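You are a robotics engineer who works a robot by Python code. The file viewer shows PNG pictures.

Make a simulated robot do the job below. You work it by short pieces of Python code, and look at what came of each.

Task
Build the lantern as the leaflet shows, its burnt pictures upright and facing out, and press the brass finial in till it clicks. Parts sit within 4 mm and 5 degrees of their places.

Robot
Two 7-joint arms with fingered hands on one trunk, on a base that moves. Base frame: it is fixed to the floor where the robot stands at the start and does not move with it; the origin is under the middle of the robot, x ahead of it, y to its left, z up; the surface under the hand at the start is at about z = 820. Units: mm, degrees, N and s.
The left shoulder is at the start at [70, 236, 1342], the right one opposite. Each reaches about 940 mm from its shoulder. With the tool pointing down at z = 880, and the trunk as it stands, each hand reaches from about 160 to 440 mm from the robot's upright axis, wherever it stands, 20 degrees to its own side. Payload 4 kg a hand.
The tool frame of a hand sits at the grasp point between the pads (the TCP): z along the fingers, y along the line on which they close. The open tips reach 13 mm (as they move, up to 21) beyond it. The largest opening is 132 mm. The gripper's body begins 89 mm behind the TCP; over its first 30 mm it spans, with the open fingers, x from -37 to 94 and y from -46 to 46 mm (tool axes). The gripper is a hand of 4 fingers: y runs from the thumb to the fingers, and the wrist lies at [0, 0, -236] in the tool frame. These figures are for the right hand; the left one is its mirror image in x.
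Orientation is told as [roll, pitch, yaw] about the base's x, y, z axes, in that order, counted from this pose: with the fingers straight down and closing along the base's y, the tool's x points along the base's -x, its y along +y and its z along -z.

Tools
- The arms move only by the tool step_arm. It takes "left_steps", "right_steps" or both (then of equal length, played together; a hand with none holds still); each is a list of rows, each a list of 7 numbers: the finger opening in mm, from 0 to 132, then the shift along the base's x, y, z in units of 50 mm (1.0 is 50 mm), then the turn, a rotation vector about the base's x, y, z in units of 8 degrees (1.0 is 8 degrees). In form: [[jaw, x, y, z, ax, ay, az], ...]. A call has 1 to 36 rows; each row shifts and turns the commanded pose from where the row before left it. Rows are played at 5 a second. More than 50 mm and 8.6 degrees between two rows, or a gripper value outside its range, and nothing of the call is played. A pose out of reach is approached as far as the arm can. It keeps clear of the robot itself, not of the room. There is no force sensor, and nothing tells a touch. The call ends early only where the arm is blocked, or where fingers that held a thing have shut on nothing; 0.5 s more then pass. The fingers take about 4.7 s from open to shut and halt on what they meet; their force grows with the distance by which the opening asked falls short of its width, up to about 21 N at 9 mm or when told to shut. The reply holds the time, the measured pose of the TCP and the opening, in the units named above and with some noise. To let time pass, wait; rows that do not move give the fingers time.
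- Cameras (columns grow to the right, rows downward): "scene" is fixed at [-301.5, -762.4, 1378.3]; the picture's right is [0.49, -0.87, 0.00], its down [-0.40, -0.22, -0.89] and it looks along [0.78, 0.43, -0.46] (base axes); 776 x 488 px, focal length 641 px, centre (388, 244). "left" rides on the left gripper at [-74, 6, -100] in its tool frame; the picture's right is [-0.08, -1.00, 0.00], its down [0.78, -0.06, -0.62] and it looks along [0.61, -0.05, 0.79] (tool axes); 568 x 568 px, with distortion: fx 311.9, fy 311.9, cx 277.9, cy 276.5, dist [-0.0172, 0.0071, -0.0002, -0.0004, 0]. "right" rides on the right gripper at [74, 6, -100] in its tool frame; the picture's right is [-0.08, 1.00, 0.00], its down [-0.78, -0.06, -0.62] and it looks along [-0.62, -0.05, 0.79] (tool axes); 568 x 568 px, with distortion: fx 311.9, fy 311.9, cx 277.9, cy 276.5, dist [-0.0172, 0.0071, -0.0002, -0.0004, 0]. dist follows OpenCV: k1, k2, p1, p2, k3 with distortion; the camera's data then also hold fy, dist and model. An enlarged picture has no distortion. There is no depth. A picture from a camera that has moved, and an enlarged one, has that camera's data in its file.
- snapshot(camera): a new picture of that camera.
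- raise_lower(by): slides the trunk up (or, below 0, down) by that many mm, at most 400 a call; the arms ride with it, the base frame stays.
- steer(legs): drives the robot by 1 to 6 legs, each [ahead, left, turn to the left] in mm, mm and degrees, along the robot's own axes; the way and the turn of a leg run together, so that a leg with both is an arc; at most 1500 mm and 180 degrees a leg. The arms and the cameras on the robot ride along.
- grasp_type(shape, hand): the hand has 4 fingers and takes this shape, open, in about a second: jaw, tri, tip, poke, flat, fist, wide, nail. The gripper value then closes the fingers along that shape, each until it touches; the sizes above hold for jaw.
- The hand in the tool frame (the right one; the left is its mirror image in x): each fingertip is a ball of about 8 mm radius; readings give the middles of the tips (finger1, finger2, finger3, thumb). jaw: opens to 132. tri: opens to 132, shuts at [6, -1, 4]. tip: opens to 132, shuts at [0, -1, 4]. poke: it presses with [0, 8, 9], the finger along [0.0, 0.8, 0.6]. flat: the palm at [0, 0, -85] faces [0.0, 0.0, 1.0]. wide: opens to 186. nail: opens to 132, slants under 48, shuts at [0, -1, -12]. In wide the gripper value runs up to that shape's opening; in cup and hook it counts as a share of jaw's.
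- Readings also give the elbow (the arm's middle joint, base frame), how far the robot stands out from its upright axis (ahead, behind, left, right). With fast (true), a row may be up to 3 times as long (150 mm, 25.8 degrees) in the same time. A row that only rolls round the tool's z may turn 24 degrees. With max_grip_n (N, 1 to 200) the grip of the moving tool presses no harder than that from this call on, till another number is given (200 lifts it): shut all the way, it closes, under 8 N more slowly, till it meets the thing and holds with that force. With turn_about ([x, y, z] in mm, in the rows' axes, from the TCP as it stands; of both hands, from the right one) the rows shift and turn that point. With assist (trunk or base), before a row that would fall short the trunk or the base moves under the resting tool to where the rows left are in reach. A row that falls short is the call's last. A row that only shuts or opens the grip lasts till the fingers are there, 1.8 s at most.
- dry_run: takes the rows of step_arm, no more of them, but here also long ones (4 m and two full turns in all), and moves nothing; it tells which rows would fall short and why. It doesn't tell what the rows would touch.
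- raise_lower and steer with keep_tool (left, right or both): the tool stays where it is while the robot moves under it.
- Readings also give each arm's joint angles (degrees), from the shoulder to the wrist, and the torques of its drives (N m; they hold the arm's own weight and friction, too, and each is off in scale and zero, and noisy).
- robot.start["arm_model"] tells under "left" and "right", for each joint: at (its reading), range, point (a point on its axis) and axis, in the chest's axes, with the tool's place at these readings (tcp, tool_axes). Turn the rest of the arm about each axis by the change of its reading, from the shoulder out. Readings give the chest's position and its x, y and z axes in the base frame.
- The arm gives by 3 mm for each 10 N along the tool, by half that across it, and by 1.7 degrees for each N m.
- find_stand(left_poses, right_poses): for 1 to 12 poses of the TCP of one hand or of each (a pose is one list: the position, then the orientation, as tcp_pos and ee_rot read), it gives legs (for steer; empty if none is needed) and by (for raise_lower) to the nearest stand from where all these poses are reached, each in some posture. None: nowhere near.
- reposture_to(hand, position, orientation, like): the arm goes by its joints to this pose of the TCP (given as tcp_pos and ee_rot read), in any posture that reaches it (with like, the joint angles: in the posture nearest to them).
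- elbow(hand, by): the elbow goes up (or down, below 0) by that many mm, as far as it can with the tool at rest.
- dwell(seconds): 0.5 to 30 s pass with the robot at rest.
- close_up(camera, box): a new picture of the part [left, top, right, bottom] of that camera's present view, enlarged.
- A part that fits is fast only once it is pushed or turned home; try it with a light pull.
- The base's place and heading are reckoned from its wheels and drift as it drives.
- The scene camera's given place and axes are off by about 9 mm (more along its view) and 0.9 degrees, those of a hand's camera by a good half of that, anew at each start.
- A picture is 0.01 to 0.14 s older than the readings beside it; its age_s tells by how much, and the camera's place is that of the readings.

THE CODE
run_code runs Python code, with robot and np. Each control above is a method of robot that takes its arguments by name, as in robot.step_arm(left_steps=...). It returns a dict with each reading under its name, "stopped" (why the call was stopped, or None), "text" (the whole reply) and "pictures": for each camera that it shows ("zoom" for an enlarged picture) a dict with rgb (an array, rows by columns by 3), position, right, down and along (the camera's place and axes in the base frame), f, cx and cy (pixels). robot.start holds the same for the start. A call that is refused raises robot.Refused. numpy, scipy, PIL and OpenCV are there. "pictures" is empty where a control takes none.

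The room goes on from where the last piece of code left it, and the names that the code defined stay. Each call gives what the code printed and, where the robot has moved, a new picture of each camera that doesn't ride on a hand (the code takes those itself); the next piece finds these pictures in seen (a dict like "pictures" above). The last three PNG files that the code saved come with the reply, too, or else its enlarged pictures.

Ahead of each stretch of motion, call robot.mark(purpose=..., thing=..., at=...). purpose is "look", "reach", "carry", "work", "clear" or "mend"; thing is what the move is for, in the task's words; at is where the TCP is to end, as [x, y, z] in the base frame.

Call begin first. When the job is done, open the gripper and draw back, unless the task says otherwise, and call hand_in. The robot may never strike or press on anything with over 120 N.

Request:
begin()

```text
The code runs in /workdir/runs/start0.
t: 0.0
left_tcp_pos: [478.2, -89.7, 1103.7]
left_ee_rot: [0.1, 0.0, -0.1]
left_finger_gap: 131.7
left_shape: jaw
left_fingertips: [[-23.0, 73.4, 4.8], [-0.1, 74.1, 5.2], [23.3, 74.0, 5.0], [1.0, -75.4, 4.1]]
left_joint angles: [123.7, -6.4, -117.8, 91.7, -57.0, 32.5, -80.7]
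left_joint torques: [17.89, 5.32, 4.48, -4.59, -0.14, 0.0, 0.06]
left_elbow: [362.5, 168.0, 1519.9]
right_tcp_pos: [390.4, -501.3, 1085.5]
right_ee_rot: [0.1, 0.1, 0.0]
right_finger_gap: 132.1
right_shape: jaw
right_fingertips: [[23.0, 74.2, 5.0], [0.3, 74.0, 5.2], [-23.1, 74.3, 4.8], [-0.3, -75.7, 3.7]]
right_joint angles: [-7.7, 124.5, -11.2, 116.4, -56.6, 21.8, 32.0]
right_joint torques: [11.58, 13.9, 6.01, -2.79, 0.12, 0.27, 0.1]
right_elbow: [123.7, -523.5, 1528.3]
trunk travel left (down, up): [-821.0, 119.0]
robot x, y, heading: [4.8, 1.5, -0.2]
stands out: [577.0, 288.0, 296.0, 608.0]
chest position: [3.8, -3.4, 1342.0]
chest axes: [[1.0, 0.0, -0.003], [0.0, 1.0, 0.0022], [0.003, -0.0022, 1.0]]
at 0 s; pictures: scene
```

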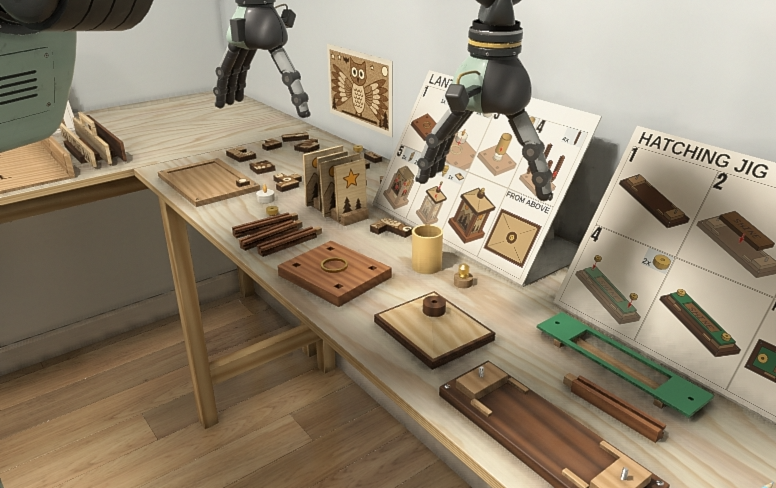

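```python
from PIL import Image
import cv2, json
print(robot.start.keys())
print(robot.start['arm_model'])
def save(p,name):
    Image.fromarray(p['rgb']).save(name)
r=robot.close_up(camera='scene',box=[370,60,610,290]); save(r['pictures']['zoom'],'a.png')
print(r['text'])
L0=robot.snapshot(camera='left')['pictures']['left']; save(L0,'l.png')
R0=robot.snapshot(camera='right')['pictures']['right']; save(R0,'r.png')
for p in (L0,R0): print({k:v for k,v in p.items() if k!='rgb'})
```

```text
dict_keys(['stopped', 'text', 't', 'left_tcp_pos', 'left_ee_rot', 'left_finger_gap', 'left_shape', 'left_fingertips', 'left_joint angles', 'left_joint torques', 'left_elbow', 'right_tcp_pos', 'right_ee_rot', 'right_finger_gap', 'right_shape', 'right_fingertips', 'right_joint angles', 'right_joint torques', 'right_elbow', 'trunk travel left (down, up)', 'robot x, y, heading', 'stands out', 'chest position', 'chest axes', 'pictures', 'arm_model'])
{'left': {'at': [123.73, -6.36, -117.75, 91.67, -57.05, 32.51, -80.65], 'range': [[-66.0, 170.0], [-23.0, 147.0], [-147.0, 147.0], [2.0, 144.0], [-84.0, 84.0], [-115.0, 115.0], [-172.0, 172.0]], 'point': [[66.0, 165.2, 0.1], [66.0, 238.4, 0.0], [152.0, 227.0, 57.7], [358.2, 172.8, 178.8], [427.4, -77.2, 68.2], [469.3, -84.2, 2.2], [469.6, -84.4, -52.7]], 'axis': [[0.0, -1.0, 0.0022], [-0.5577, 0.0018, 0.83], [-0.8249, 0.1095, -0.5545], [0.5363, 0.4613, -0.7068], [-0.8298, 0.1352, -0.5415], [0.1623, 0.9867, -0.0024], [-0.0043, 0.0032, 1.0]], 'slides': [False, False, False, False, False, False, False], 'tcp': [470.4, -85.0, -234.1], 'tool_axes': [[-1.0, -0.0001, -0.0043], [-0.0001, 1.0, -0.0032], [0.0043, -0.0032, -1.0]]}, 'right': {'at': [-7.72, 124.51, -11.19, 116.4, -56.61, 21.85, 31.97], 'range': [[-66.0, 170.0], [-23.0, 147.0], [-147.0, 147.0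], [2.0, 144.0], [-84.0, 84.0], [-115.0, 115.0], [-172.0, 172.0]], 'point': [[66.0, -159.3, 0.8], [66.0, -232.6, 1.0], [73.8, -318.3, 59.7], [121.7, -521.9, 187.7], [366.6, -471.8, 57.3], [382.4, -496.8, -15.4], [382.7, -497.0, -70.4]], 'axis': [[0.0, -1.0, 0.0022], [-0.9913, 0.0003, 0.1314], [0.0744, -0.8228, 0.5634], [0.2985, 0.5574, 0.7747], [0.4897, -0.7862, 0.377], [0.8483, 0.5295, 0.0024], [0.0048, -0.0032, -1.0]], 'slides': [False, False, False, False, False, False, False], 'tcp': [383.6, -497.6, -251.7], 'tool_axes': [[-1.0, -0.0001, -0.0048], [-0.0001, 1.0, -0.0032], [0.0048, -0.0032, -1.0]]}}
2.12 times; it has an f, cx and cy of its own
{'position': array([ 552.4,  -82.9, 1204. ]), 'right': array([ 0.0776, -0.997 , -0.0015]), 'down': array([-0.7844, -0.062 ,  0.6171]), 'along': array([-0.6154, -0.0466, -0.7868]), 'f': 311.9, 'cx': 277.9, 'cy': 276.5, 'fy': 311.9, 'dist': array([-0.0172,  0.0071, -0.0002, -0.0004,  0.    ]), 'model': 'radial', 'age_s': 0.056}
{'position': array([ 315. , -496.4, 1185.6]), 'right': array([7.69e-02, 9.97e-01, 1.00e-04]), 'down': array([ 0.7858, -0.0607,  0.6156]), 'along': array([ 0.6137, -0.0472, -0.7881]), 'f': 311.9, 'cx': 277.9, 'cy': 276.5, 'fy': 311.9, 'dist': array([-0.0172,  0.0071, -0.0002, -0.0004,  0.    ]), 'model': 'radial', 'age_s': 0.05}
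at 0 s; pictures: a.png, l.png, r.png
```

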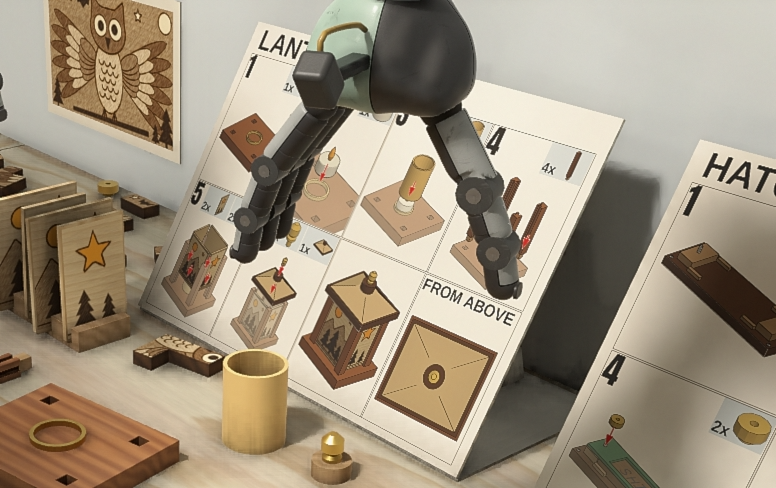

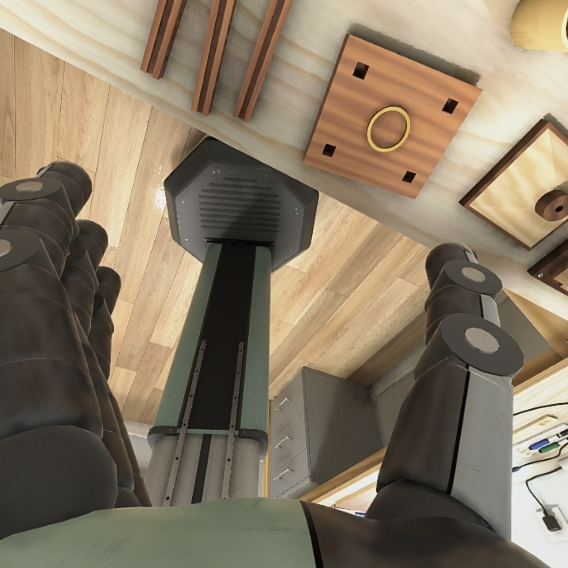

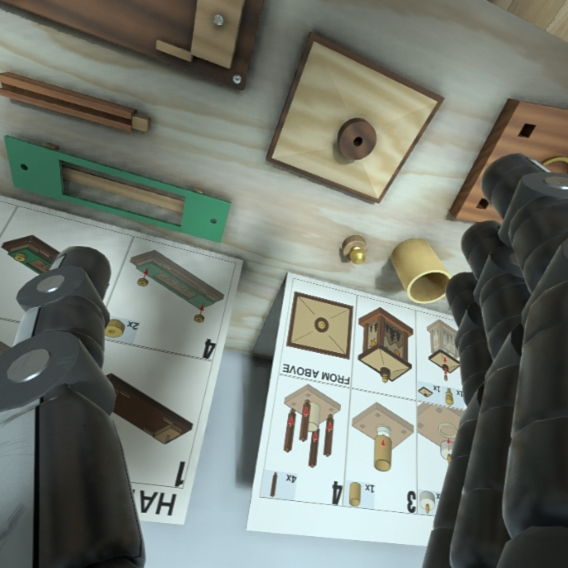

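```python
def zoom(cam,box,name,rot=False):
    r=robot.close_up(camera=cam,box=box); p=r['pictures']['zoom']
    im=p['rgb']
    if rot: im=im[::-1,::-1]
    Image.fromarray(np.ascontiguousarray(im)).save(name)
    return p
z1=zoom('right',[250,270,470,490],'a.png',True)
z2=zoom('scene',[375,140,495,245],'b.png')
z3=zoom('scene',[400,80,500,180],'c.png')
print(z1['rgb'].shape,z2['rgb'].shape)
```

```text
(568, 568, 3) (488, 776, 3)
at 0 s; pictures: a.png, b.png, c.png
```

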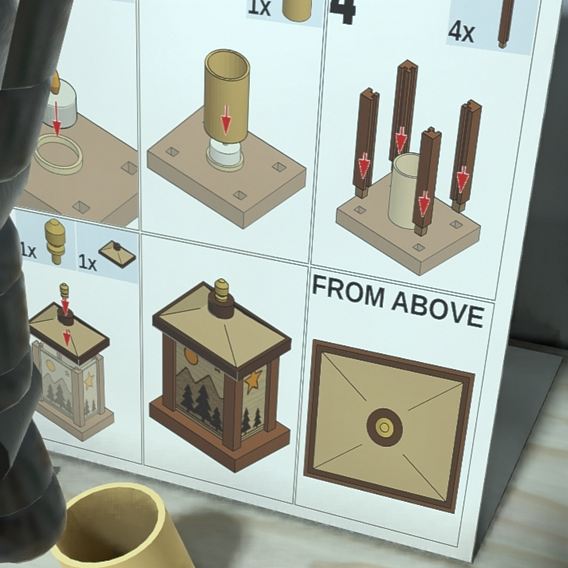

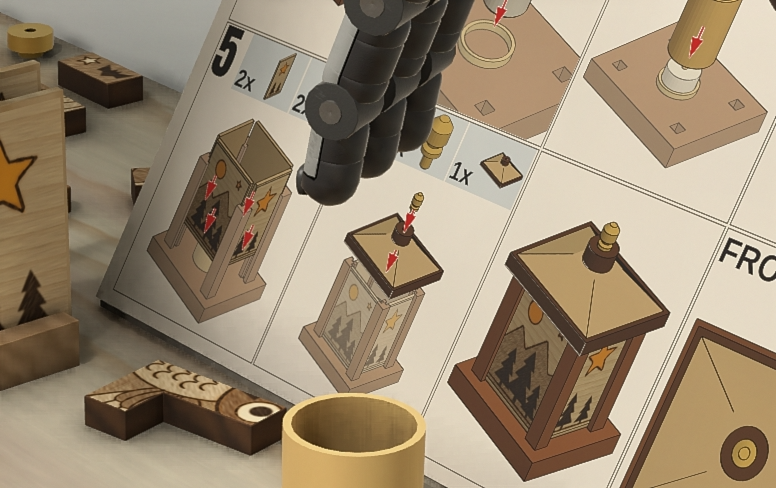

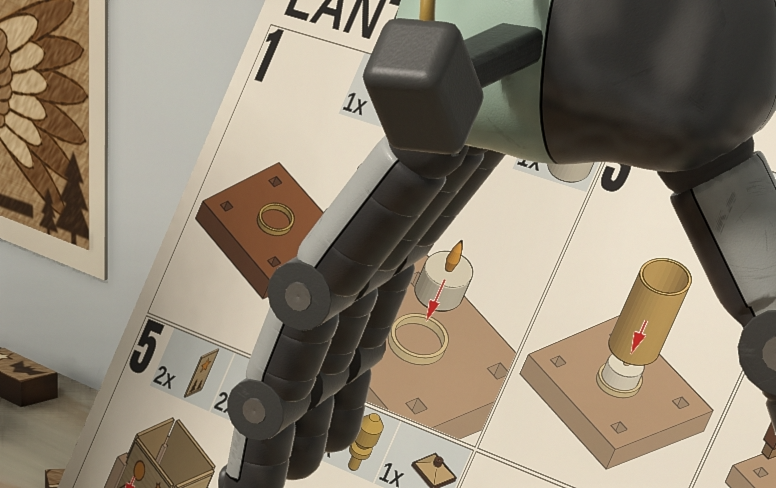

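```python
z4=zoom('scene',[285,135,405,235],'a.png')
z5=zoom('scene',[215,170,345,270],'b.png')
z6=zoom('scene',[265,215,505,375],'c.png')
```

```text
at 0 s; pictures: a.png, b.png, c.png
```

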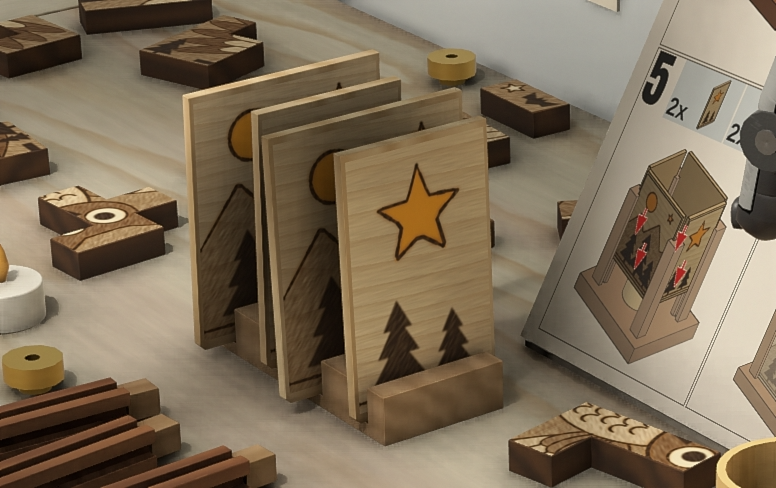

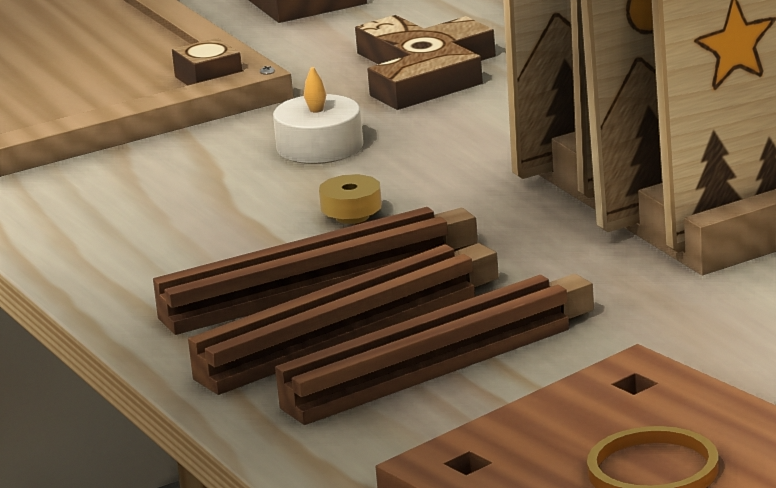

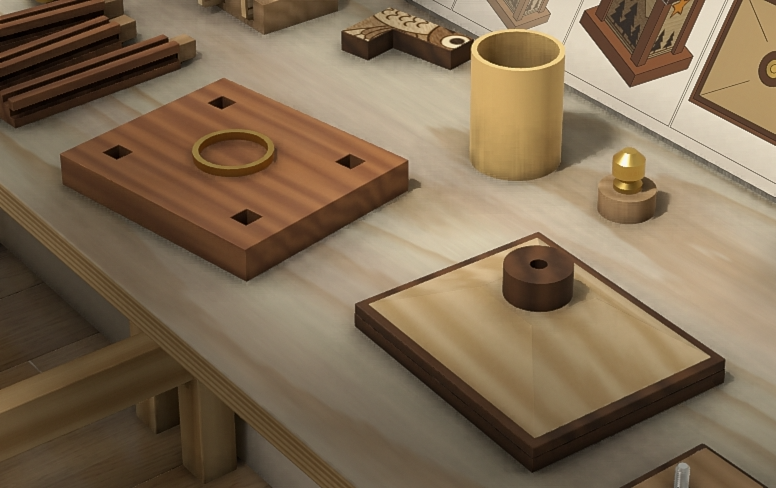

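```python
z7=zoom('left',[125,0,305,140],'a.png')
z8=zoom('left',[290,20,490,220],'b.png')
z9=zoom('right',[0,20,170,190],'c.png')
S0=robot.start['pictures']['scene']
print({k:v for k,v in S0.items() if k!='rgb'})
print({k:v for k,v in z7.items() if k!='rgb'})
```

```text
{'position': array([-301.5, -762.4, 1378.3]), 'right': array([ 0.4885, -0.8726,  0.    ]), 'down': array([-0.3995, -0.2236, -0.889 ]), 'along': array([ 0.7758,  0.4343, -0.4578]), 'f': 640.7, 'cx': 388.0, 'cy': 244.0, 'age_s': 0.068}
{'position': array([ 552.4,  -82.9, 1204. ]), 'right': array([ 0.0776, -0.997 , -0.0015]), 'down': array([-0.7844, -0.062 ,  0.6171]), 'along': array([-0.6154, -0.0466, -0.7868]), 'f': 975.2, 'cx': 482.1, 'cy': 925.4, 'age_s': 0.056}
at 0 s; pictures: a.png, b.png, c.png
```

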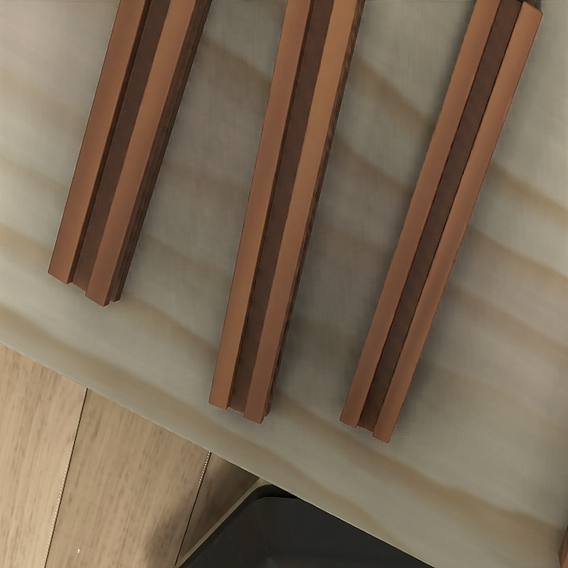

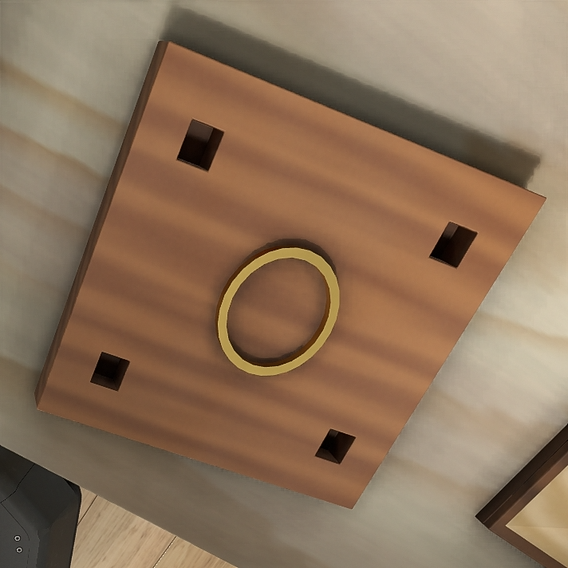

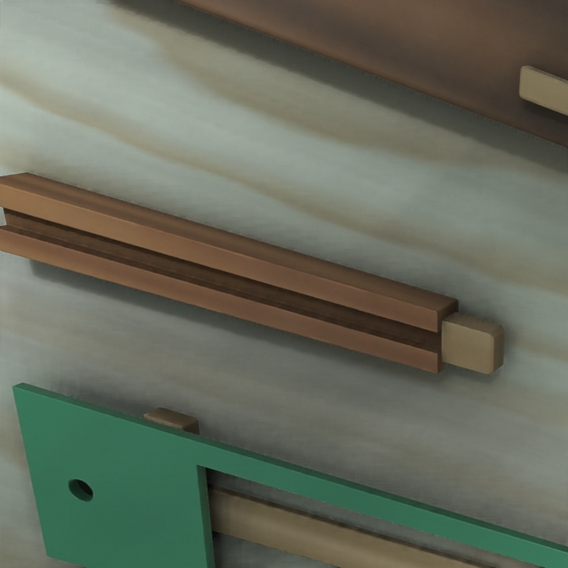

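```python
from scipy.spatial.transform import Rotation as Rot
from scipy.optimize import least_squares
np.set_printoptions(precision=2,suppress=True,linewidth=150)
def camR(p):
    M=np.array([p['right'],p['down'],p['along']],float).T
    u,s,vt=np.linalg.svd(M); return u@vt
def normpix(p,uv):
    uv=np.array(uv,float)
    if 'dist' in p and p['dist'] is not None:
        K=np.array([[p['f'],0,p['cx']],[0,p.get('fy',p['f']),p['cy']],[0,0,1]])
        return cv2.undistortPoints(uv.reshape(1,1,2),K,np.array(p['dist'],float)).ravel()
    return np.array([(uv[0]-p['cx'])/p['f'],(uv[1]-p['cy'])/p['f']])
def ray(p,uv):
    n=normpix(p,uv); d=camR(p)@np.array([n[0],n[1],1.]); return np.array(p['position'],float),d/np.linalg.norm(d)
def onz(p,uv,z):
    o,d=ray(p,uv); return o+d*(z-o[2])/d[2]
def proj(p,X):
    X=np.atleast_2d(np.array(X,float)); c=(X-p['position'])@camR(p)
    if 'dist' in p and p['dist'] is not None:
        K=np.array([[p['f'],0,p['cx']],[0,p.get('fy',p['f']),p['cy']],[0,0,1]])
        return cv2.projectPoints(c.reshape(-1,1,3),np.zeros(3),np.zeros(3),K,np.array(p['dist'],float))[0].reshape(-1,2)
    return np.c_[p['f']*c[:,0]/c[:,2]+p['cx'],p['f']*c[:,1]/c[:,2]+p['cy']]
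def tri(obs):
    A=np.zeros((3,3));b=np.zeros(3);rs=[ray(p,uv) for p,uv in obs]
    for o,d in rs:
        M=np.eye(3)-np.outer(d,d);A+=M;b+=M@o
    X=np.linalg.solve(A,b)
    return X,[round(float(np.linalg.norm(np.cross(X-o,d))),1) for o,d in rs]
sc=[(223,78),(408,160),(247,250),(61,153),(221,102),(350,161),(246,217),(118,152)]
lf=[(167,41),(546,197),(352,508),(38,407),(200,145),(453,245),(335,446),(110,371)]
for a,b in zip(sc,lf):
    print(tri([(z6,a),(z8,b)]), onz(z6,a,838),onz(z8,b,838))
z10=zoom('right',[255,20,455,220],'a.png')
z11=zoom('right',[430,80,568,230],'b.png')
z12=zoom('left',[448,105,568,260],'c.png')
```

```text
(array([ 561.14, -152.23,  842.85]), [6.1, 6.1]) [ 574.24 -150.39  838.  ] [ 557.4  -148.28  838.  ]
(array([ 528.3 , -298.22,  840.81]), [6.3, 6.3]) [ 540.1 -298.3  838. ] [ 524.36 -294.1   838.  ]
(array([ 407.26, -269.81,  840.61]), [6.1, 6.1]) [ 415.61 -271.43  838.  ] [ 402.68 -266.    838.  ]
(array([ 440.84, -124.56,  843.66]), [5.1, 5.1]) [ 451.   -122.54  838.  ] [ 435.83 -121.18  838.  ]
(array([ 533.96, -169.39,  843.44]), [5.7, 5.7]) [ 547.34 -166.95  838.  ] [ 530.08 -166.03  838.  ]
(array([ 510.97, -270.76,  841.63]), [6.2, 6.2]) [ 523.13 -270.35  838.  ] [ 506.86 -267.16  838.  ]
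(array([ 433.89, -252.28,  841.39]), [5.7, 5.7]) [ 443.26 -252.74  838.  ] [ 429.43 -249.04  838.  ]
(array([ 457.13, -151.6 ,  843.27]), [5.4, 5.4]) [ 467.74 -150.07  838.  ] [ 452.34 -148.29  838.  ]
at 0 s; pictures: a.png, b.png, c.png
```

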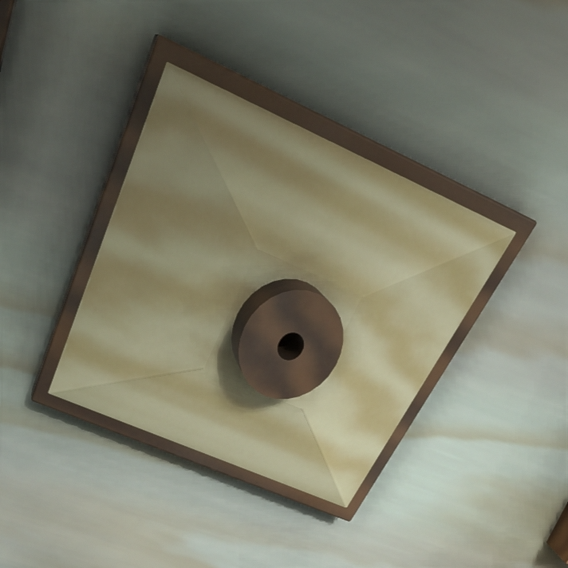

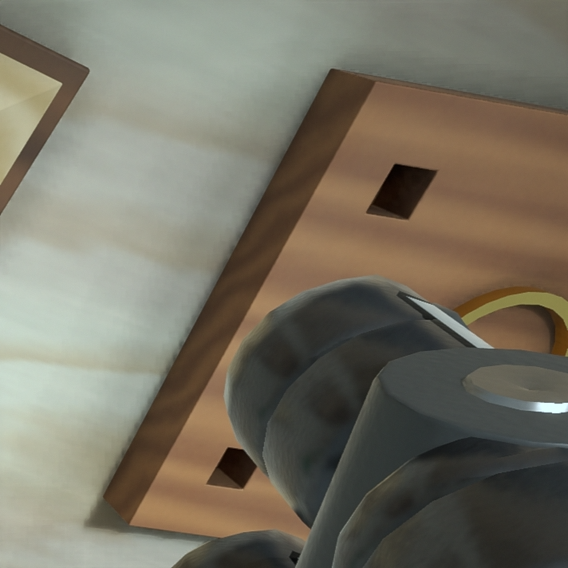

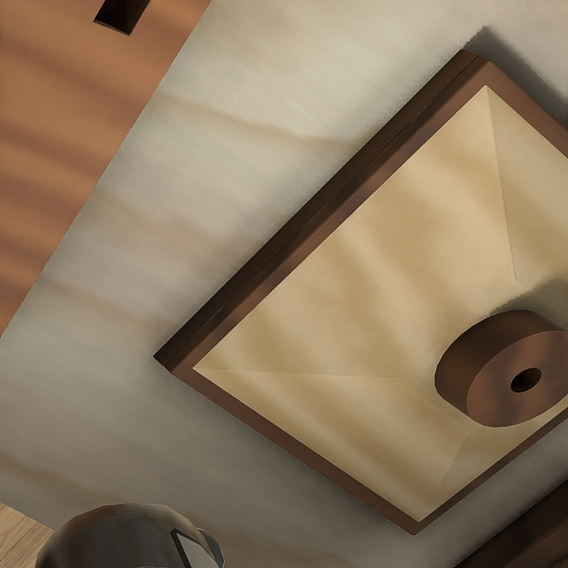

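```python
for i in range(5):
    r=robot.snapshot(camera='right'); p=r['pictures']['right']
    print(p['position'],p['along'],p['right'])
print(r.keys(), r['text'])
print([m for m in dir(robot) if not m.startswith('_')])
r=robot.dry_run(left_steps=[[132,1,1,-3,0,0,0]]); print(r.keys()); print(r['text'])
za=zoom('left',[0,140,150,340],'a.png')
zb=zoom('left',[400,230,540,390],'b.png')
zc=zoom('scene',[195,0,335,125],'c.png')
```

```text
[ 315.  -496.4 1185.6] [ 0.61 -0.05 -0.79] [0.08 1.   0.  ]
[ 315.  -496.4 1185.6] [ 0.61 -0.05 -0.79] [0.08 1.   0.  ]
[ 315.  -496.4 1185.6] [ 0.61 -0.05 -0.79] [0.08 1.   0.  ]
[ 315.  -496.4 1185.6] [ 0.61 -0.05 -0.79] [0.08 1.   0.  ]
[ 315.  -496.4 1185.6] [ 0.61 -0.05 -0.79] [0.08 1.   0.  ]
dict_keys(['stopped', 'text', 'taken', 'pictures']) taken
['Refused', 'start']
dict_keys(['stopped', 'text', 'every row is in reach', 'left fingertips at the last pose, as now bent (base frame)', 'pictures'])
every row is in reach
left fingertips at the last pose, as now bent (base frame): [[549.0, 35.0, 950.0], [526.0, 35.0, 950.0], [503.0, 35.0, 950.0], [526.0, -115.0, 951.0]]
at 0 s; pictures: scene, a.png, b.png, c.png
```

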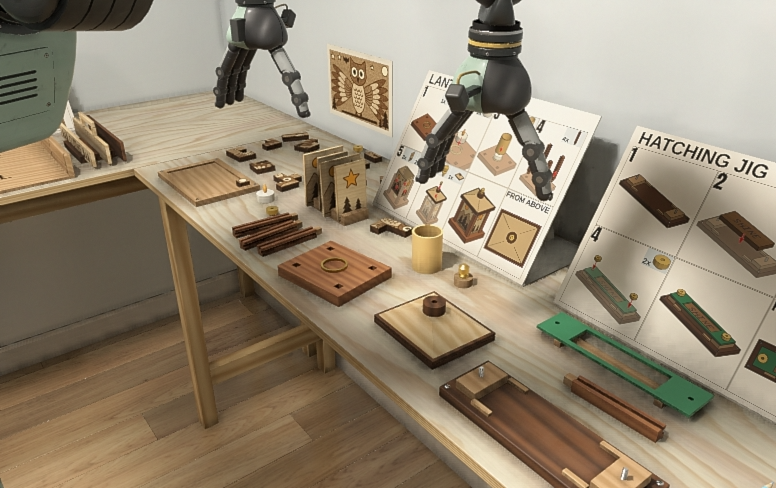

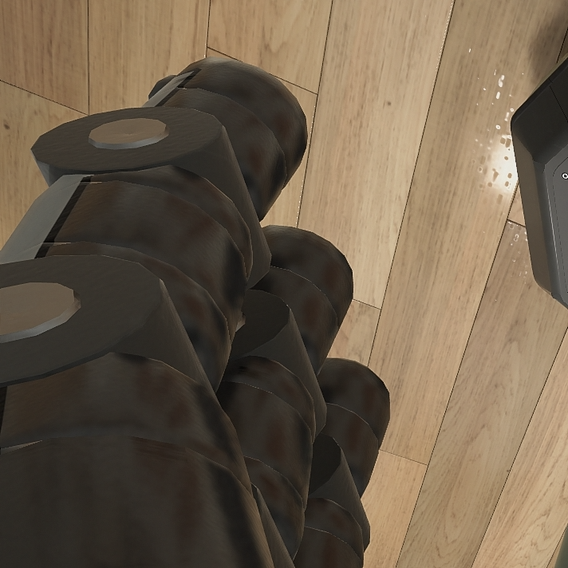

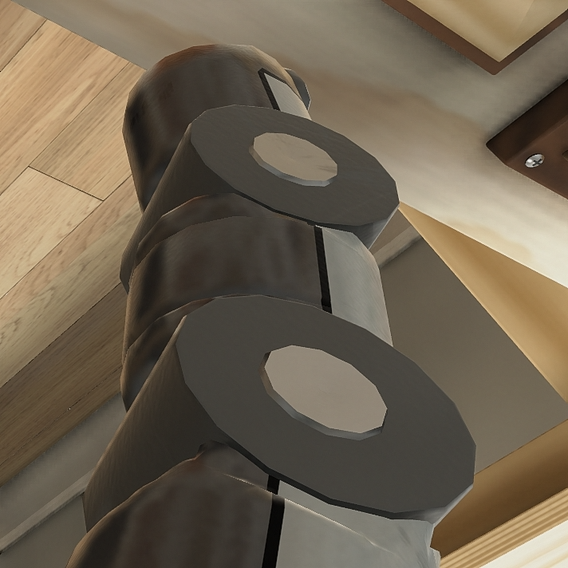

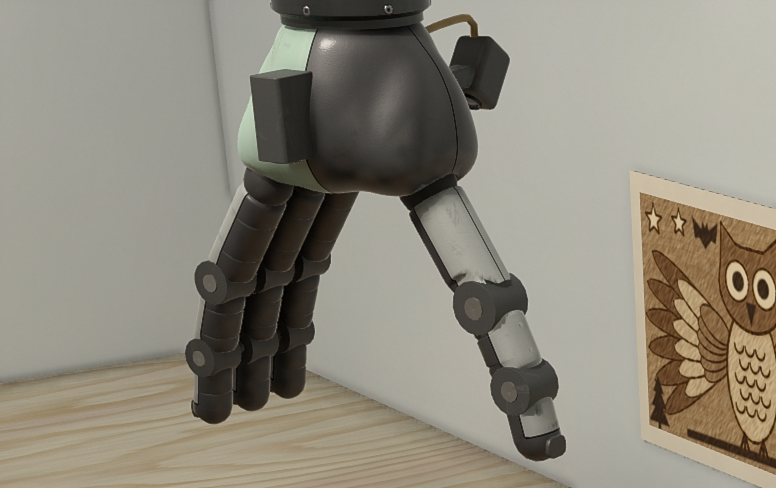

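```python
R00=np.diag([-1.,1,-1])
def Rrpy(e): return Rot.from_euler('xyz',e,degrees=True).as_matrix()@R00
def rpy(R): return Rot.from_matrix(R@R00.T).as_euler('xyz',degrees=True)
st=robot.start
def pose(r,h): return np.array(r[h+'_tcp_pos'],float),Rrpy(r[h+'_ee_rot'])
for h,p in (('left',L0),('right',R0)):
    t,R=pose(st,h); print(h,R.T@(p['position']-t)); print(np.round(R.T@camR(p),4).tolist())
# observation store
OBS=[]   # (cam, shot, pic, name, uv, sigma_px)
SPH=[]   # (cam, shot, pic, centre, radius, uv)
KNOWN=[] # (cam, shot, pic, X, uv, sigma_mm)
def add(cam,shot,p,d,s=1.5):
    for k,uv in d.items(): OBS.append((cam,shot,p,k,uv,s))
nm=['Bfar','Bright','Bnear','Bleft','Hfar','Hright','Hnear','Hleft']
add('scene','S',z6,dict(zip(nm,sc))); add('left','L0',z8,dict(zip(nm,lf)))
add('scene','S',z6,dict(Rleft=(368,304),Rfar=(538,238),Rright=(711,358),Rnear=(533,437),K=(538,264),Bnear0=(247,280),Bright0=(408,188)))
add('right','R0',z10,dict(Rnear=(167,62),Rleft=(516,233),Rfar=(346,507),Rright=(49,392),K=(290,346)))
add('left','L0',z12,dict(Rleft=(193,368),Rfar=(486,85),Rnear=(419,521),K=(526,380)))
add('right','R0',z11,dict(Bnear=(375,82),Bright=(131,525),Hnear=(402,192),Bnear0=(332,69),Bright0=(104,497)))
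zd=zoom('scene',[400,90,570,210],'a.png')
ze=zoom('right',[430,130,568,320],'b.png')
zf=zoom('right',[0,230,140,390],'c.png')
```

```text
left [ -74.19    7.1  -100.29]
[[-0.0793, 0.7843, 0.6153], [-0.9968, -0.0623, -0.0491], [-0.0002, -0.6173, 0.7868]]
right [ 75.57   5.07 -99.96]
[[-0.0769, -0.7847, -0.6151], [0.997, -0.0596, -0.0486], [0.0015, -0.617, 0.7869]]
at 0 s; pictures: a.png, b.png, c.png
```

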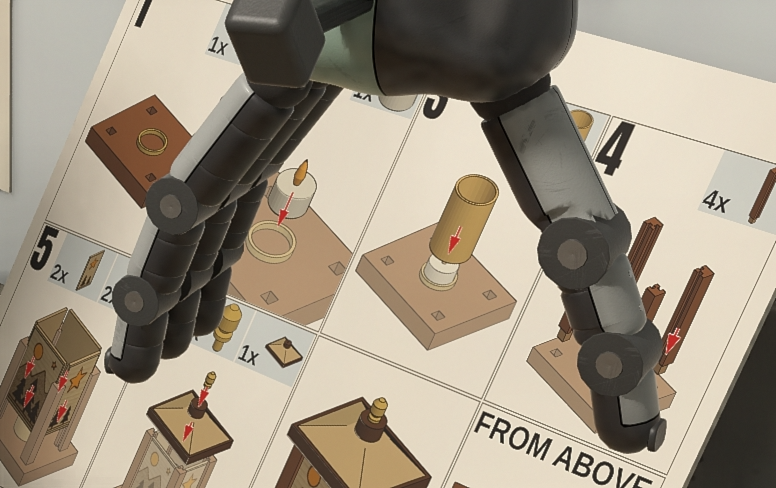

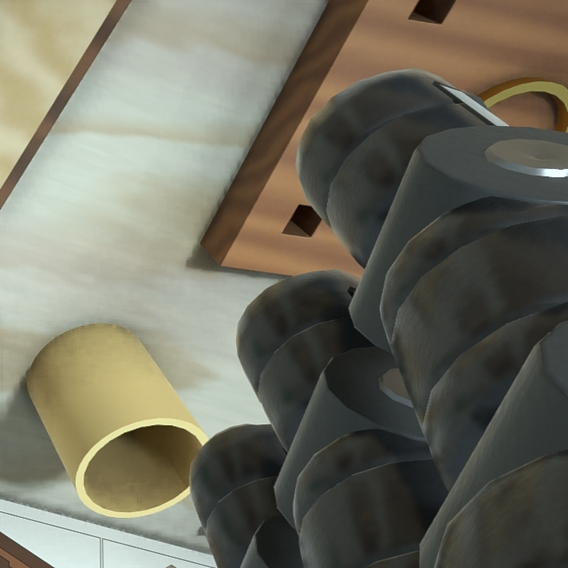

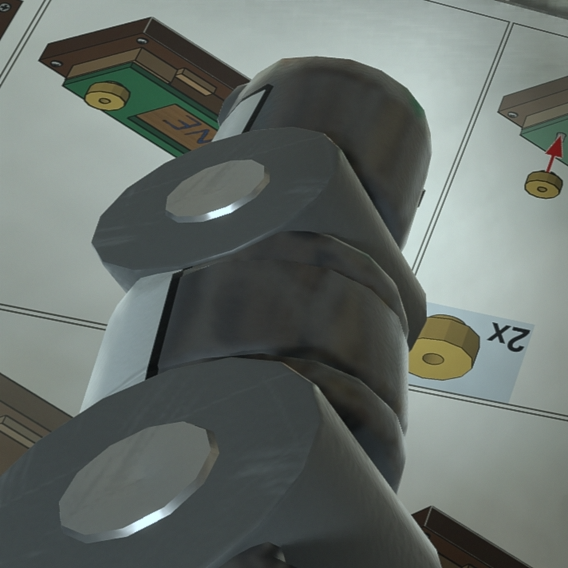

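```python
def tipsW(r,h):
    t,R=pose(r,h); return t+np.array(r[h+'_fingertips'])@R.T
MOUNT={'left':np.array([-74.,6,-100]),'right':np.array([74.,6,-100])}
def _o(M):
    u,s,vt=np.linalg.svd(np.array(M)); return u@vt
MR={'left':_o([[-0.078,0.7845,0.6152],[-0.997,-0.061,-0.0488],[-0.0008,-0.617,0.7869]]),
    'right':_o([[-0.078,-0.7845,-0.6152],[0.997,-0.061,-0.0488],[0.0008,-0.617,0.7869]])}
def toolfrompic(p,h):
    R=camR(p)@MR[h].T; return p['position']-R@MOUNT[h],R
def addsph(cam,shot,p,c,r,pts):
    for uv in pts: SPH.append((cam,shot,p,np.array(c),r,uv))
nomL=np.array([[-23,74.1,5],[0,74.1,5],[23,74.1,5],[0,-75.6,4.]]); nomR=nomL*[-1,1,1]
tl,Rl=toolfrompic(L0,'left'); tr,Rr=toolfrompic(R0,'right')
print(tl,rpy(Rl),tr,rpy(Rr))
TL=tl+nomL@Rl.T; TR=tr+nomR@Rr.T
addsph('left',None,za,TL[0],'f',[(207,58),(240,62),(275,78),(298,103),(307,128)])
addsph('left',None,za,TL[1],'f',[(270,226),(300,228),(330,242),(348,263),(353,290)])
addsph('left',None,za,TL[2],'f',[(325,358),(355,361),(378,375),(389,395),(390,415)])
addsph('left',None,zb,TL[3],'t',[(128,97),(140,75),(165,55),(205,44),(245,47),(275,58)])
addsph('right',None,ze,TR[0],'f',[(297,160),(303,133),(325,103),(360,80),(400,69),(425,70)])
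addsph('right',None,ze,TR[1],'f',[(237,335),(243,310),(265,288),(300,273),(335,269)])
addsph('right',None,ze,TR[2],'f',[(190,480),(197,455),(215,434),(245,424),(270,425)])
addsph('right',None,zf,TR[3],'t',[(262,72),(285,59),(320,57),(365,65),(405,88),(428,125)])
addsph('scene','S',zd,TR[0],'f',[(118,377),(133,383),(150,377),(159,362)])
addsph('scene','S',zd,TR[1],'f',[(175,358),(188,348)])
addsph('scene','S',zd,TR[3],'t',[(597,432),(608,449),(626,455),(642,449)])
addsph('scene','S',zc,TL[2],'f',[(198,416),(213,424),(227,418),(231,405)])
addsph('scene','S',zc,TL[0],'f',[(274,392),(289,399),(302,393),(306,380)])
addsph('scene','S',zc,TL[3],'t',[(514,445),(522,457),(535,461),(547,457)])
CAL={c:np.zeros(6) for c in ('scene','left','right')}; SHOT={}; PTS={}; RAD={'f':8.2,'t':9.6}
def corr(p,cam,shot=None,cal=None,sh=None):
    c=(cal or CAL)[cam].copy(); s=(sh if sh is not None else SHOT).get(shot)
    if s is not None: c=c+s
    R=camR(p); q=dict(p); q['position']=p['position']+R@c[:3]
    R2=R@Rot.from_rotvec(np.radians(c[3:])).as_matrix()
    q['right'],q['down'],q['along']=R2.T; return q
EXTRA=[]
def BA(verbose=True):
    cams=list(CAL); shots=sorted({o[1] for o in OBS if o[0]!='scene'}); names=sorted({o[3] for o in OBS})
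    names=[n for n in names if len({o[1] for o in OBS if o[3]==n})>1]
    for n in names:
        if n not in PTS: PTS[n]=tri([(corr(o[2],o[0]),o[4]) for o in OBS if o[3]==n])[0]
    x0=np.r_[np.concatenate([CAL[c] for c in cams]),np.zeros(6*len(shots)),np.concatenate([PTS[n] for n in names]),RAD['f'],RAD['t']]
    pre=[(o[0],o[1],np.array(o[2]['position']),camR(o[2]),o[3],np.r_[normpix(o[2],o[4]),1],o[5]/o[2]['f']) for o in OBS if o[3] in names]
    pre2=[(o[0],o[1],np.array(o[2]['position']),camR(o[2]),o[3],o[4],np.r_[normpix(o[2],o[5]),1]) for o in SPH]
    def un(x):
        cal={c:x[6*i:6*i+6] for i,c in enumerate(cams)}; k=18
        sh={s:x[k+6*i:k+6*i+6] for i,s in enumerate(shots)}; k+=6*len(shots)
        P={n:x[k+3*i:k+3*i+3] for i,n in enumerate(names)}
        return cal,sh,P,{'f':x[-2],'t':x[-1]}
    def f(x):
        cal,sh,P,rad=un(x); res=[]; cache={}
        def cc(cam,shot):
            if (cam,shot) not in cache:
                c=cal[cam]+(sh[shot] if shot in sh else 0); cache[cam,shot]=(c[:3],Rot.from_rotvec(np.radians(c[3:])).as_matrix())
            return cache[cam,shot]
        for cam,shot,o,R,n,v,s in pre:
            dt,dR=cc(cam,shot); c=((P[n]-o)@R-dt)@dR
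            res+=list((c[:2]/c[2]-v[:2])/s)
        for cam,shot,o,R,C,r,v in pre2:
            dt,dR=cc(cam,shot); c=((C-o)@R-dt)@dR
            res.append((np.linalg.norm(np.cross(c,v))/np.linalg.norm(v)-rad[r])/(1.0 if cam=='scene' else 0.5))
        for c in cams: res+=list(cal[c]/(np.array([6,6,10,.6,.6,.6]) if c=='scene' else np.array([3,3,5,.35,.35,.35])))
        for s in shots: res+=list(sh[s]/np.array([.4,.4,.4,.06,.06,.06]))
        res+=[(rad['f']-8.2)/.5,(rad['t']-9.6)/.5]
        for e in EXTRA: res+=list(e(P))
        return np.array(res)
    s=least_squares(f,x0,loss='soft_l1',f_scale=2)
    cal,sh,P,rad=un(s.x); CAL.update(cal); SHOT.update(sh); PTS.update(P); RAD.update(rad)
    if verbose:
        print('cost',s.cost,'n',len(s.fun),rad)
        for c in cams: print(c,cal[c])
        for k in sh: print(k,sh[k])
        for n in names: print(n,P[n])
        rr=s.fun[:2*len(pre)].reshape(-1,2)
        print([(p[1],p[4],np.round(r_,1).tolist()) for p,r_ in zip(pre,rr) if np.abs(r_).max()>2])
def flat(ns,s=0.15):
    return lambda P:(np.array([P[n][2] for n in ns])-np.mean([P[n][2] for n in ns]))/s
EXTRA+= [flat(nm),flat(['Rleft','Rfar','Rright','Rnear'])]
BA()
```

```text
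[ 478.37  -88.63 1104.01] [ 0.13  0.02 -0.03] [ 388.82 -502.21 1085.46] [0.06 0.11 0.07]
cost 14.027981404344278 n 183 {'f': np.float64(8.110700125464938), 't': np.float64(9.516157787136219)}
scene [-5.47  1.45 -5.78 -0.37 -0.21  0.06]
left [ 2.47  2.5   0.8  -0.6   0.2   0.17]
right [-0.48 -0.06 13.64 -0.54 -0.26  0.09]
L0 [ 0.05  0.14 -0.01 -0.02  0.    0.02]
R0 [ 0.11  0.13  0.11 -0.02 -0.    0.02]
Bfar [ 551.18 -153.14  839.56]
Bleft [ 429.4  -126.02  839.58]
Bnear [ 395.28 -272.15  839.56]
Bnear0 [ 395.02 -272.46  821.33]
Bright [ 518.05 -299.39  839.57]
Bright0 [ 517.23 -300.34  821.68]
Hfar [ 523.86 -170.75  839.58]
Hleft [ 445.94 -153.22  839.58]
Hnear [ 422.56 -254.53  839.57]
Hright [ 500.52 -272.41  839.58]
K [ 410.57 -430.89  871.85]
Rfar [ 487.26 -394.58  833.96]
Rleft [ 390.35 -348.3   833.98]
Rnear [ 333.92 -467.08  833.99]
Rright [ 430.76 -513.31  833.96]
[]
at 0 s; pictures: none, as the robot has not moved
```

```python
def S(p): return corr(p,'scene')
zp1=zoom('scene',[228,205,328,265],'a.png')
zp2=zoom('scene',[240,175,300,222],'b.png')
zp3=zoom('scene',[555,365,675,450],'c.png')
```

```text
at 0 s; pictures: a.png, b.png, c.png
```

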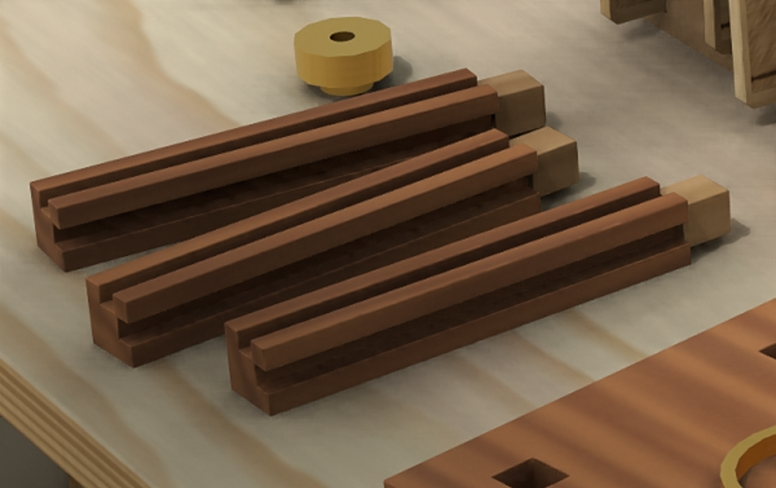

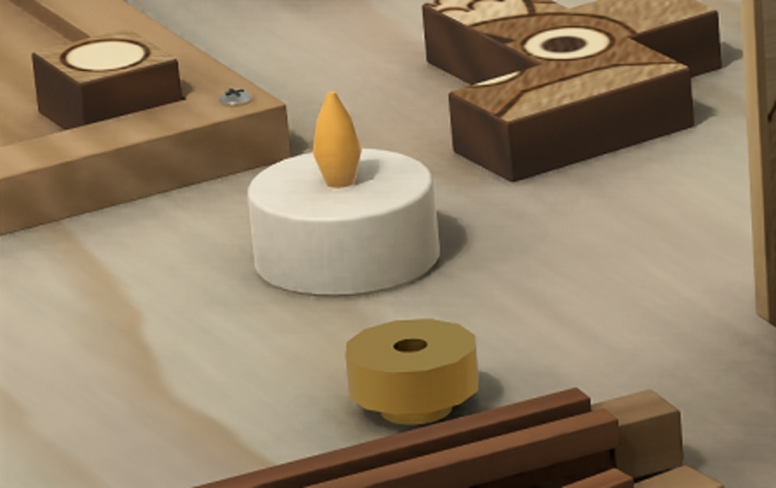

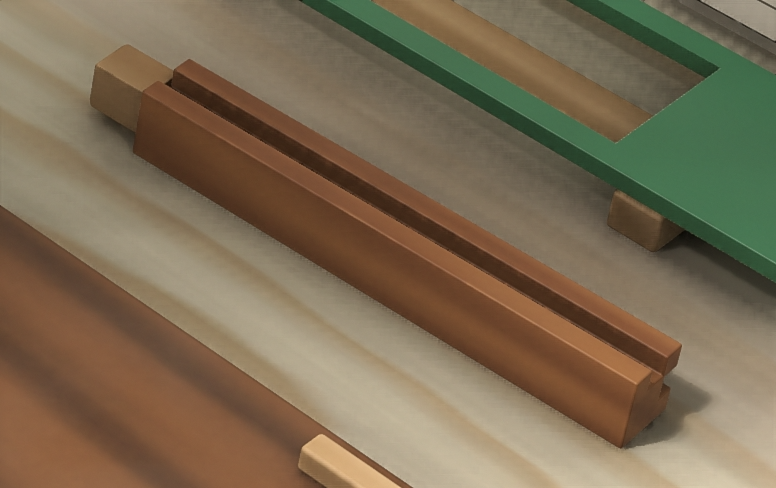

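```python
# post corners: a = top end, left upper edge ; b = top end, right upper; c,d the same at the shoulder
add('scene','S',zp1,dict(P1a=(224,322),P1b=(262,349),P2a=(86,278),P2b=(126,303),P3a=(30,182),P3b=(58,208),P1d=(686,198)),2)
add('left','L0',z7,dict(P1a=(340,420),P1b=(388,443),P2a=(208,403),P2b=(262,424),P3a=(48,271),P3b=(104,305),P1d=(543,13)),2)
add('scene','S',zp3,dict(P4c=(143,93),P4d=(190,59),P4c0=(134,152)),2)
add('right','R0',z9,dict(P4c=(437,311),P4d=(438,374),P4c0=(458,299)),2)
EXTRA+=[flat(['P1a','P1b','P2a','P2b','P3a','P3b','P1d','P4c','P4d'],.3),flat(['Bnear0','Bright0','P4c0'],.3)]
BA()
zt=PTS['P1a'][2]
for n,p,pts in (('P1',zp1,[(224,322),(262,349),(647,177),(686,198)]),('P2',zp1,[(86,278),(126,303),(496,129),(536,149)]),('P3',zp1,[(30,182),(58,208),(466,68),(497,90)]),('P4',zp3,[(636,386),(682,344),(143,93),(190,59)])):
    Q=np.array([onz(S(p),u,zt) for u in pts]); a=Q[:2].mean(0); b=Q[2:].mean(0)
    print(n,a,b,np.linalg.norm(b-a),np.degrees(np.arctan2(*(b-a)[1::-1])),np.linalg.norm(Q[0]-Q[1]),np.linalg.norm(Q[2]-Q[3]))
zq1=zoom('scene',[292,140,382,230],'a.png')
zq2=zoom('scene',[400,215,490,295],'b.png')
zq3=zoom('right',[330,215,460,320],'c.png')
```

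```text
cost 15.110612581819968 n 235 {'f': np.float64(8.089604963496388), 't': np.float64(9.547295709718423)}
scene [-6.    0.85 -6.27 -0.41 -0.18  0.08]
left [ 2.5   2.51  0.77 -0.59  0.19  0.13]
right [-0.4  -0.06 13.64 -0.53 -0.29  0.11]
L0 [ 0.01  0.18 -0.04 -0.02  0.    0.02]
R0 [ 0.11  0.11  0.12 -0.02 -0.    0.02]
Bfar [ 551.24 -152.97  839.28]
Bleft [ 429.37 -125.87  839.3 ]
Bnear [ 395.37 -272.03  839.29]
Bnear0 [ 395.27 -272.    820.55]
Bright [ 518.17 -299.32  839.29]
Bright0 [ 517.94 -299.81  820.54]
Hfar [ 523.9  -170.61  839.3 ]
Hleft [ 445.93 -153.09  839.3 ]
Hnear [ 422.66 -254.42  839.3 ]
Hright [ 500.59 -272.31  839.3 ]
K [ 410.66 -430.84  871.55]
P1a [472.95 -43.87 837.39]
P1b [466.87 -60.25 837.36]
P1d [ 579.48 -101.08  837.42]
P2a [474.87   0.13 837.34]
P2b [469.49 -17.17 837.35]
P3a [508.3   46.95 837.34]
P3b [500.45  30.97 837.35]
P4c [ 375.32 -646.92  837.36]
P4c0 [ 375.24 -646.99  820.47]
P4d [ 392.26 -653.12  837.38]
Rfar [ 487.38 -394.52  833.64]
Rleft [ 390.41 -348.21  833.67]
Rnear [ 333.93 -467.04  833.67]
Rright [ 430.78 -513.35  833.65]
[]
P1 [469.91 -51.99 837.39] [582.34 -93.14 837.39] 119.72235641426826 -20.103614596786013 17.62710369225627 16.06080711832095
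P2 [472.    -8.72 837.39] [586.65 -43.82 837.39] 119.90189892331881 -17.02128617411938 17.777206236744963 16.506971908780923
P3 [504.19  38.9  837.39] [611.33 -14.35 837.39] 119.63910795274919 -26.427718603309543 17.665341390657204 16.75350708176671
P4 [ 341.9  -761.98  837.39] [ 383.74 -649.98  837.39] 119.56194248258458 69.51617946610138 18.34575998155946 18.13559977351028
at 0 s; pictures: a.png, b.png, c.png
```

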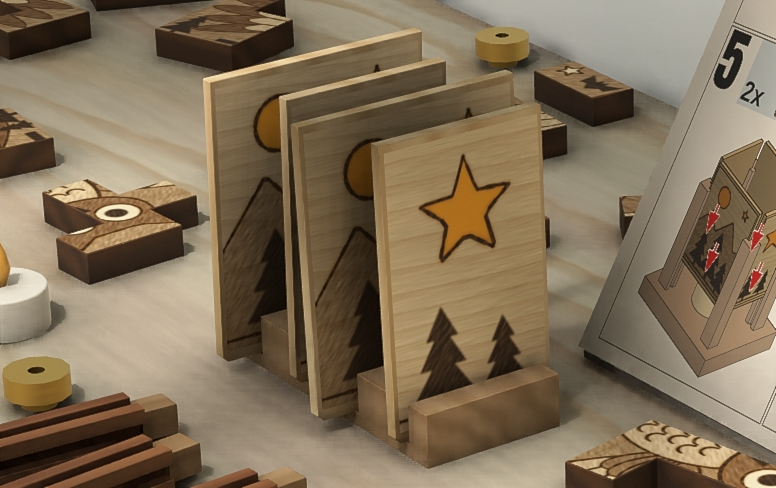

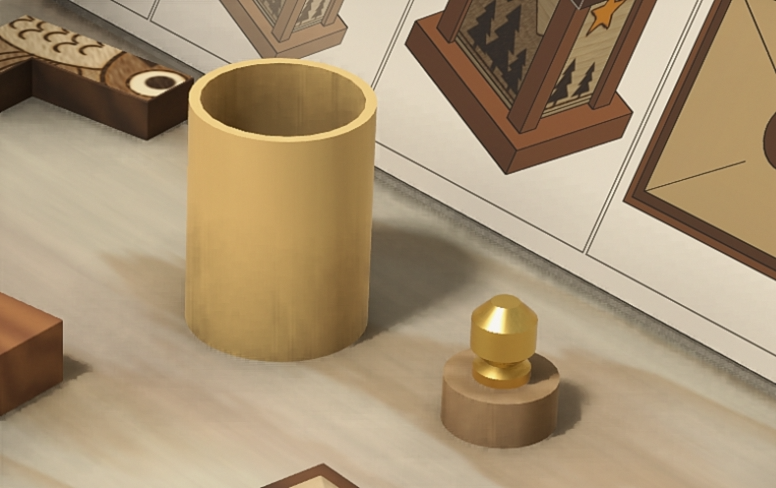

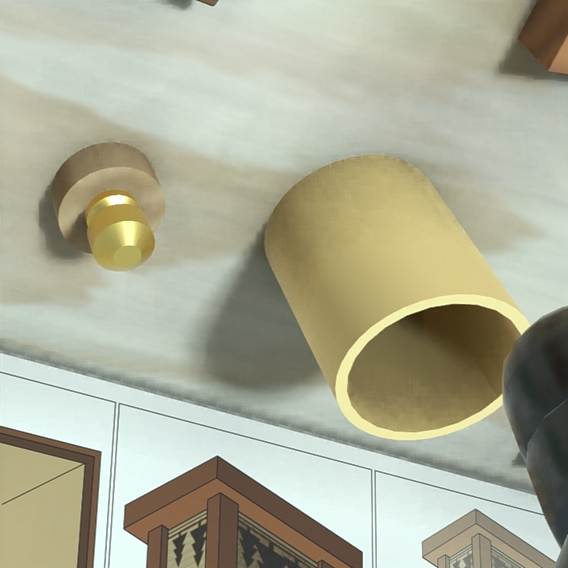

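```python
def fitcirc(obs,x0,z=None,r=None):
    # obs: list of (pic,[uv]) ; horizontal circle
    def un(x):
        return x[0],x[1],(x[2] if z is None else z),(x[3] if r is None else r)
    def f(x):
        cx,cy,zz,rr=un(x)
        return [np.linalg.norm(onz(p,u,zz)[:2]-[cx,cy])-rr for p,us in obs for u in us]+[1e-4*(x[2]-x0[2]),1e-4*(x[3]-x0[3])]
    s=least_squares(f,x0); return np.array(un(s.x)),round(float(np.abs(s.fun).max()),2)
Rq=corr(zq3,'right','R0')
print('shade outer',fitcirc([(S(zq2),[(188,100),(378,100),(283,58),(283,142),(215,71),(350,129)]),(Rq,[(335,390),(400,440),(470,294),(528,325),(370,325),(470,425)])],[600,-310,890,26]))
print('shade inner',fitcirc([(S(zq2),[(201,100),(366,100),(283,63),(283,136)]),(Rq,[(347,388),(402,432),(468,304),(378,332),(468,415)])],[600,-310,890,23]))
print('shade bottom',fitcirc([(S(zq2),[(185,318),(275,361),(368,320),(215,349),(335,351)])],[600,-310,820,26],z=820))
print('finial top',tri([(S(zq2),(505,301)),(Rq,(126,255))]))
print('finial holder top',fitcirc([(S(zq2),[(443,375),(560,377),(500,404),(465,397),(540,396)]),(Rq,[(58,215),(165,203),(115,165),(75,182)])],[570,-380,835,15]))
print('finial body',fitcirc([(S(zq2),[(471,319),(538,320),(504,335)]),(Rq,[(92,247),(155,243),(124,271),(124,221)])],[570,-380,855,9]))
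L8=corr(z8,'left','L0')
print('ring outer',fitcirc([(S(z6),[(192,151),(275,149),(233,129),(233,171)]),(L8,[(218,325),(340,295),(295,247),(262,376)])],[473,-212,845,22]))
print('ring inner',fitcirc([(S(z6),[(199,151),(268,149),(233,133),(233,167)]),(L8,[(229,323),(330,297),(293,258),(264,366)])],[473,-212,845,19]))
print('light bottom',fitcirc([(S(zp2),[(254,262),(280,285),(345,295),(410,282),(439,255)])],[600,150,820,18],z=820))
for z in (836,838): print('light top',fitcirc([(S(zp2),[(248,190),(340,220),(433,182),(290,157),(385,151),(400,210),(280,214)])],[600,150,836,18],z=z))
print('flame', onz(S(zp2),(333,92),857))
print('nut',onz(S(zp2),(410,345),834))
for n,us in dict(A=[(389,436),(400,440)],B=[(311,413),(321,417)],C=[(290,375),(299,380)],D=[(217,355),(225,360)]).items():
    print(n,[onz(S(zq1),u,824) for u in us])
print('rack',onz(S(zq1),(429,467),820),onz(S(zq1),(559,425),820))
# arm model
AM=st['arm_model']
def fk(h,q,full=False):
    m=AM[h]; R=np.eye(3); t=np.zeros(3); pts=[]
    for i in range(7):
        a=np.array(m['axis'][i]);a=a/np.linalg.norm(a); p=np.array(m['point'][i])
        pts.append(R@p+t)
        Ri=Rot.from_rotvec(a*np.radians(q[i]-m['at'][i])).as_matrix()
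        t=t+R@(p-Ri@p); R=R@Ri
    T=R@np.array(m['tcp'])+t; Rt=R@_o(np.array(m['tool_axes']).T)
    return (T,Rt,np.array(pts)) if full else (T,Rt)
for h in ('left','right'):
    T,Rt,pts=fk(h,np.zeros(7),True); print(h,T,rpy(Rt)); print(pts)
```

```text
shade outer (array([ 581.55, -335.6 ,  888.95,   26.47]), 0.87)
shade inner (array([ 581.3 , -335.83,  889.16,   23.14]), 0.51)
shade bottom (array([ 579.9 , -335.91,  820.  ,   26.52]), 0.32)
finial top (array([ 558.88, -415.11,  856.7 ]), [0.3, 0.3])
finial holder top (array([ 558.5 , -414.98,  833.83,   15.93]), 0.78)
finial body (array([ 560.49, -414.52,  850.26,    9.12]), 0.22)
ring outer (array([ 473.07, -213.08,  844.1 ,   23.24]), 0.68)
ring inner (array([ 473.12, -213.22,  844.04,   19.21]), 0.26)
light bottom (array([-4687.02, -3286.13,   820.  ,  6330.13]), 9.92)
light top (array([674.64,  99.5 , 836.  ,  19.16]), 0.73)
light top (array([671.03,  96.34, 838.  ,  19.09]), 0.73)
flame [674.    98.81 857.  ]
nut [620.77  38.94 834.  ]
A [array([654.52, -98.44, 824.  ]), array([ 653.62, -103.9 ,  824.  ])]
B [array([657.05, -61.68, 824.  ]), array([655.96, -66.98, 824.  ])]
C [array([681.59, -35.02, 824.  ]), array([679.46, -40.7 , 824.  ])]
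D [array([683.24,   0.67, 824.  ]), array([680.89,  -4.85, 824.  ])]
rack [ 646.49 -121.09  820.  ] [ 700.56 -144.35  820.  ]
left [  68.68  236.37 -942.51] [  0.17  -0.12 -90.01]
[[  66.    165.2     0.1 ]
 [  66.05  238.4    -0.09]
 [  66.26  238.19 -104.28]
 [  98.29  237.66 -347.38]
 [  67.8   237.09 -627.72]
 [  68.06  236.87 -706.21]
 [  68.16  236.77 -761.11]]
right [  68.69 -234.58 -941.35] [  0.16  -0.11 -90.  ]
[[  66.   -159.3     0.8 ]
 [  65.99 -232.6     1.  ]
 [  66.35 -232.84 -103.17]
 [  98.39 -233.33 -346.28]
 [  67.83 -233.93 -626.56]
 [  68.07 -234.07 -705.04]
 [  68.19 -234.2  -760.04]]
at 0 s; pictures: none, as the robot has not moved
```

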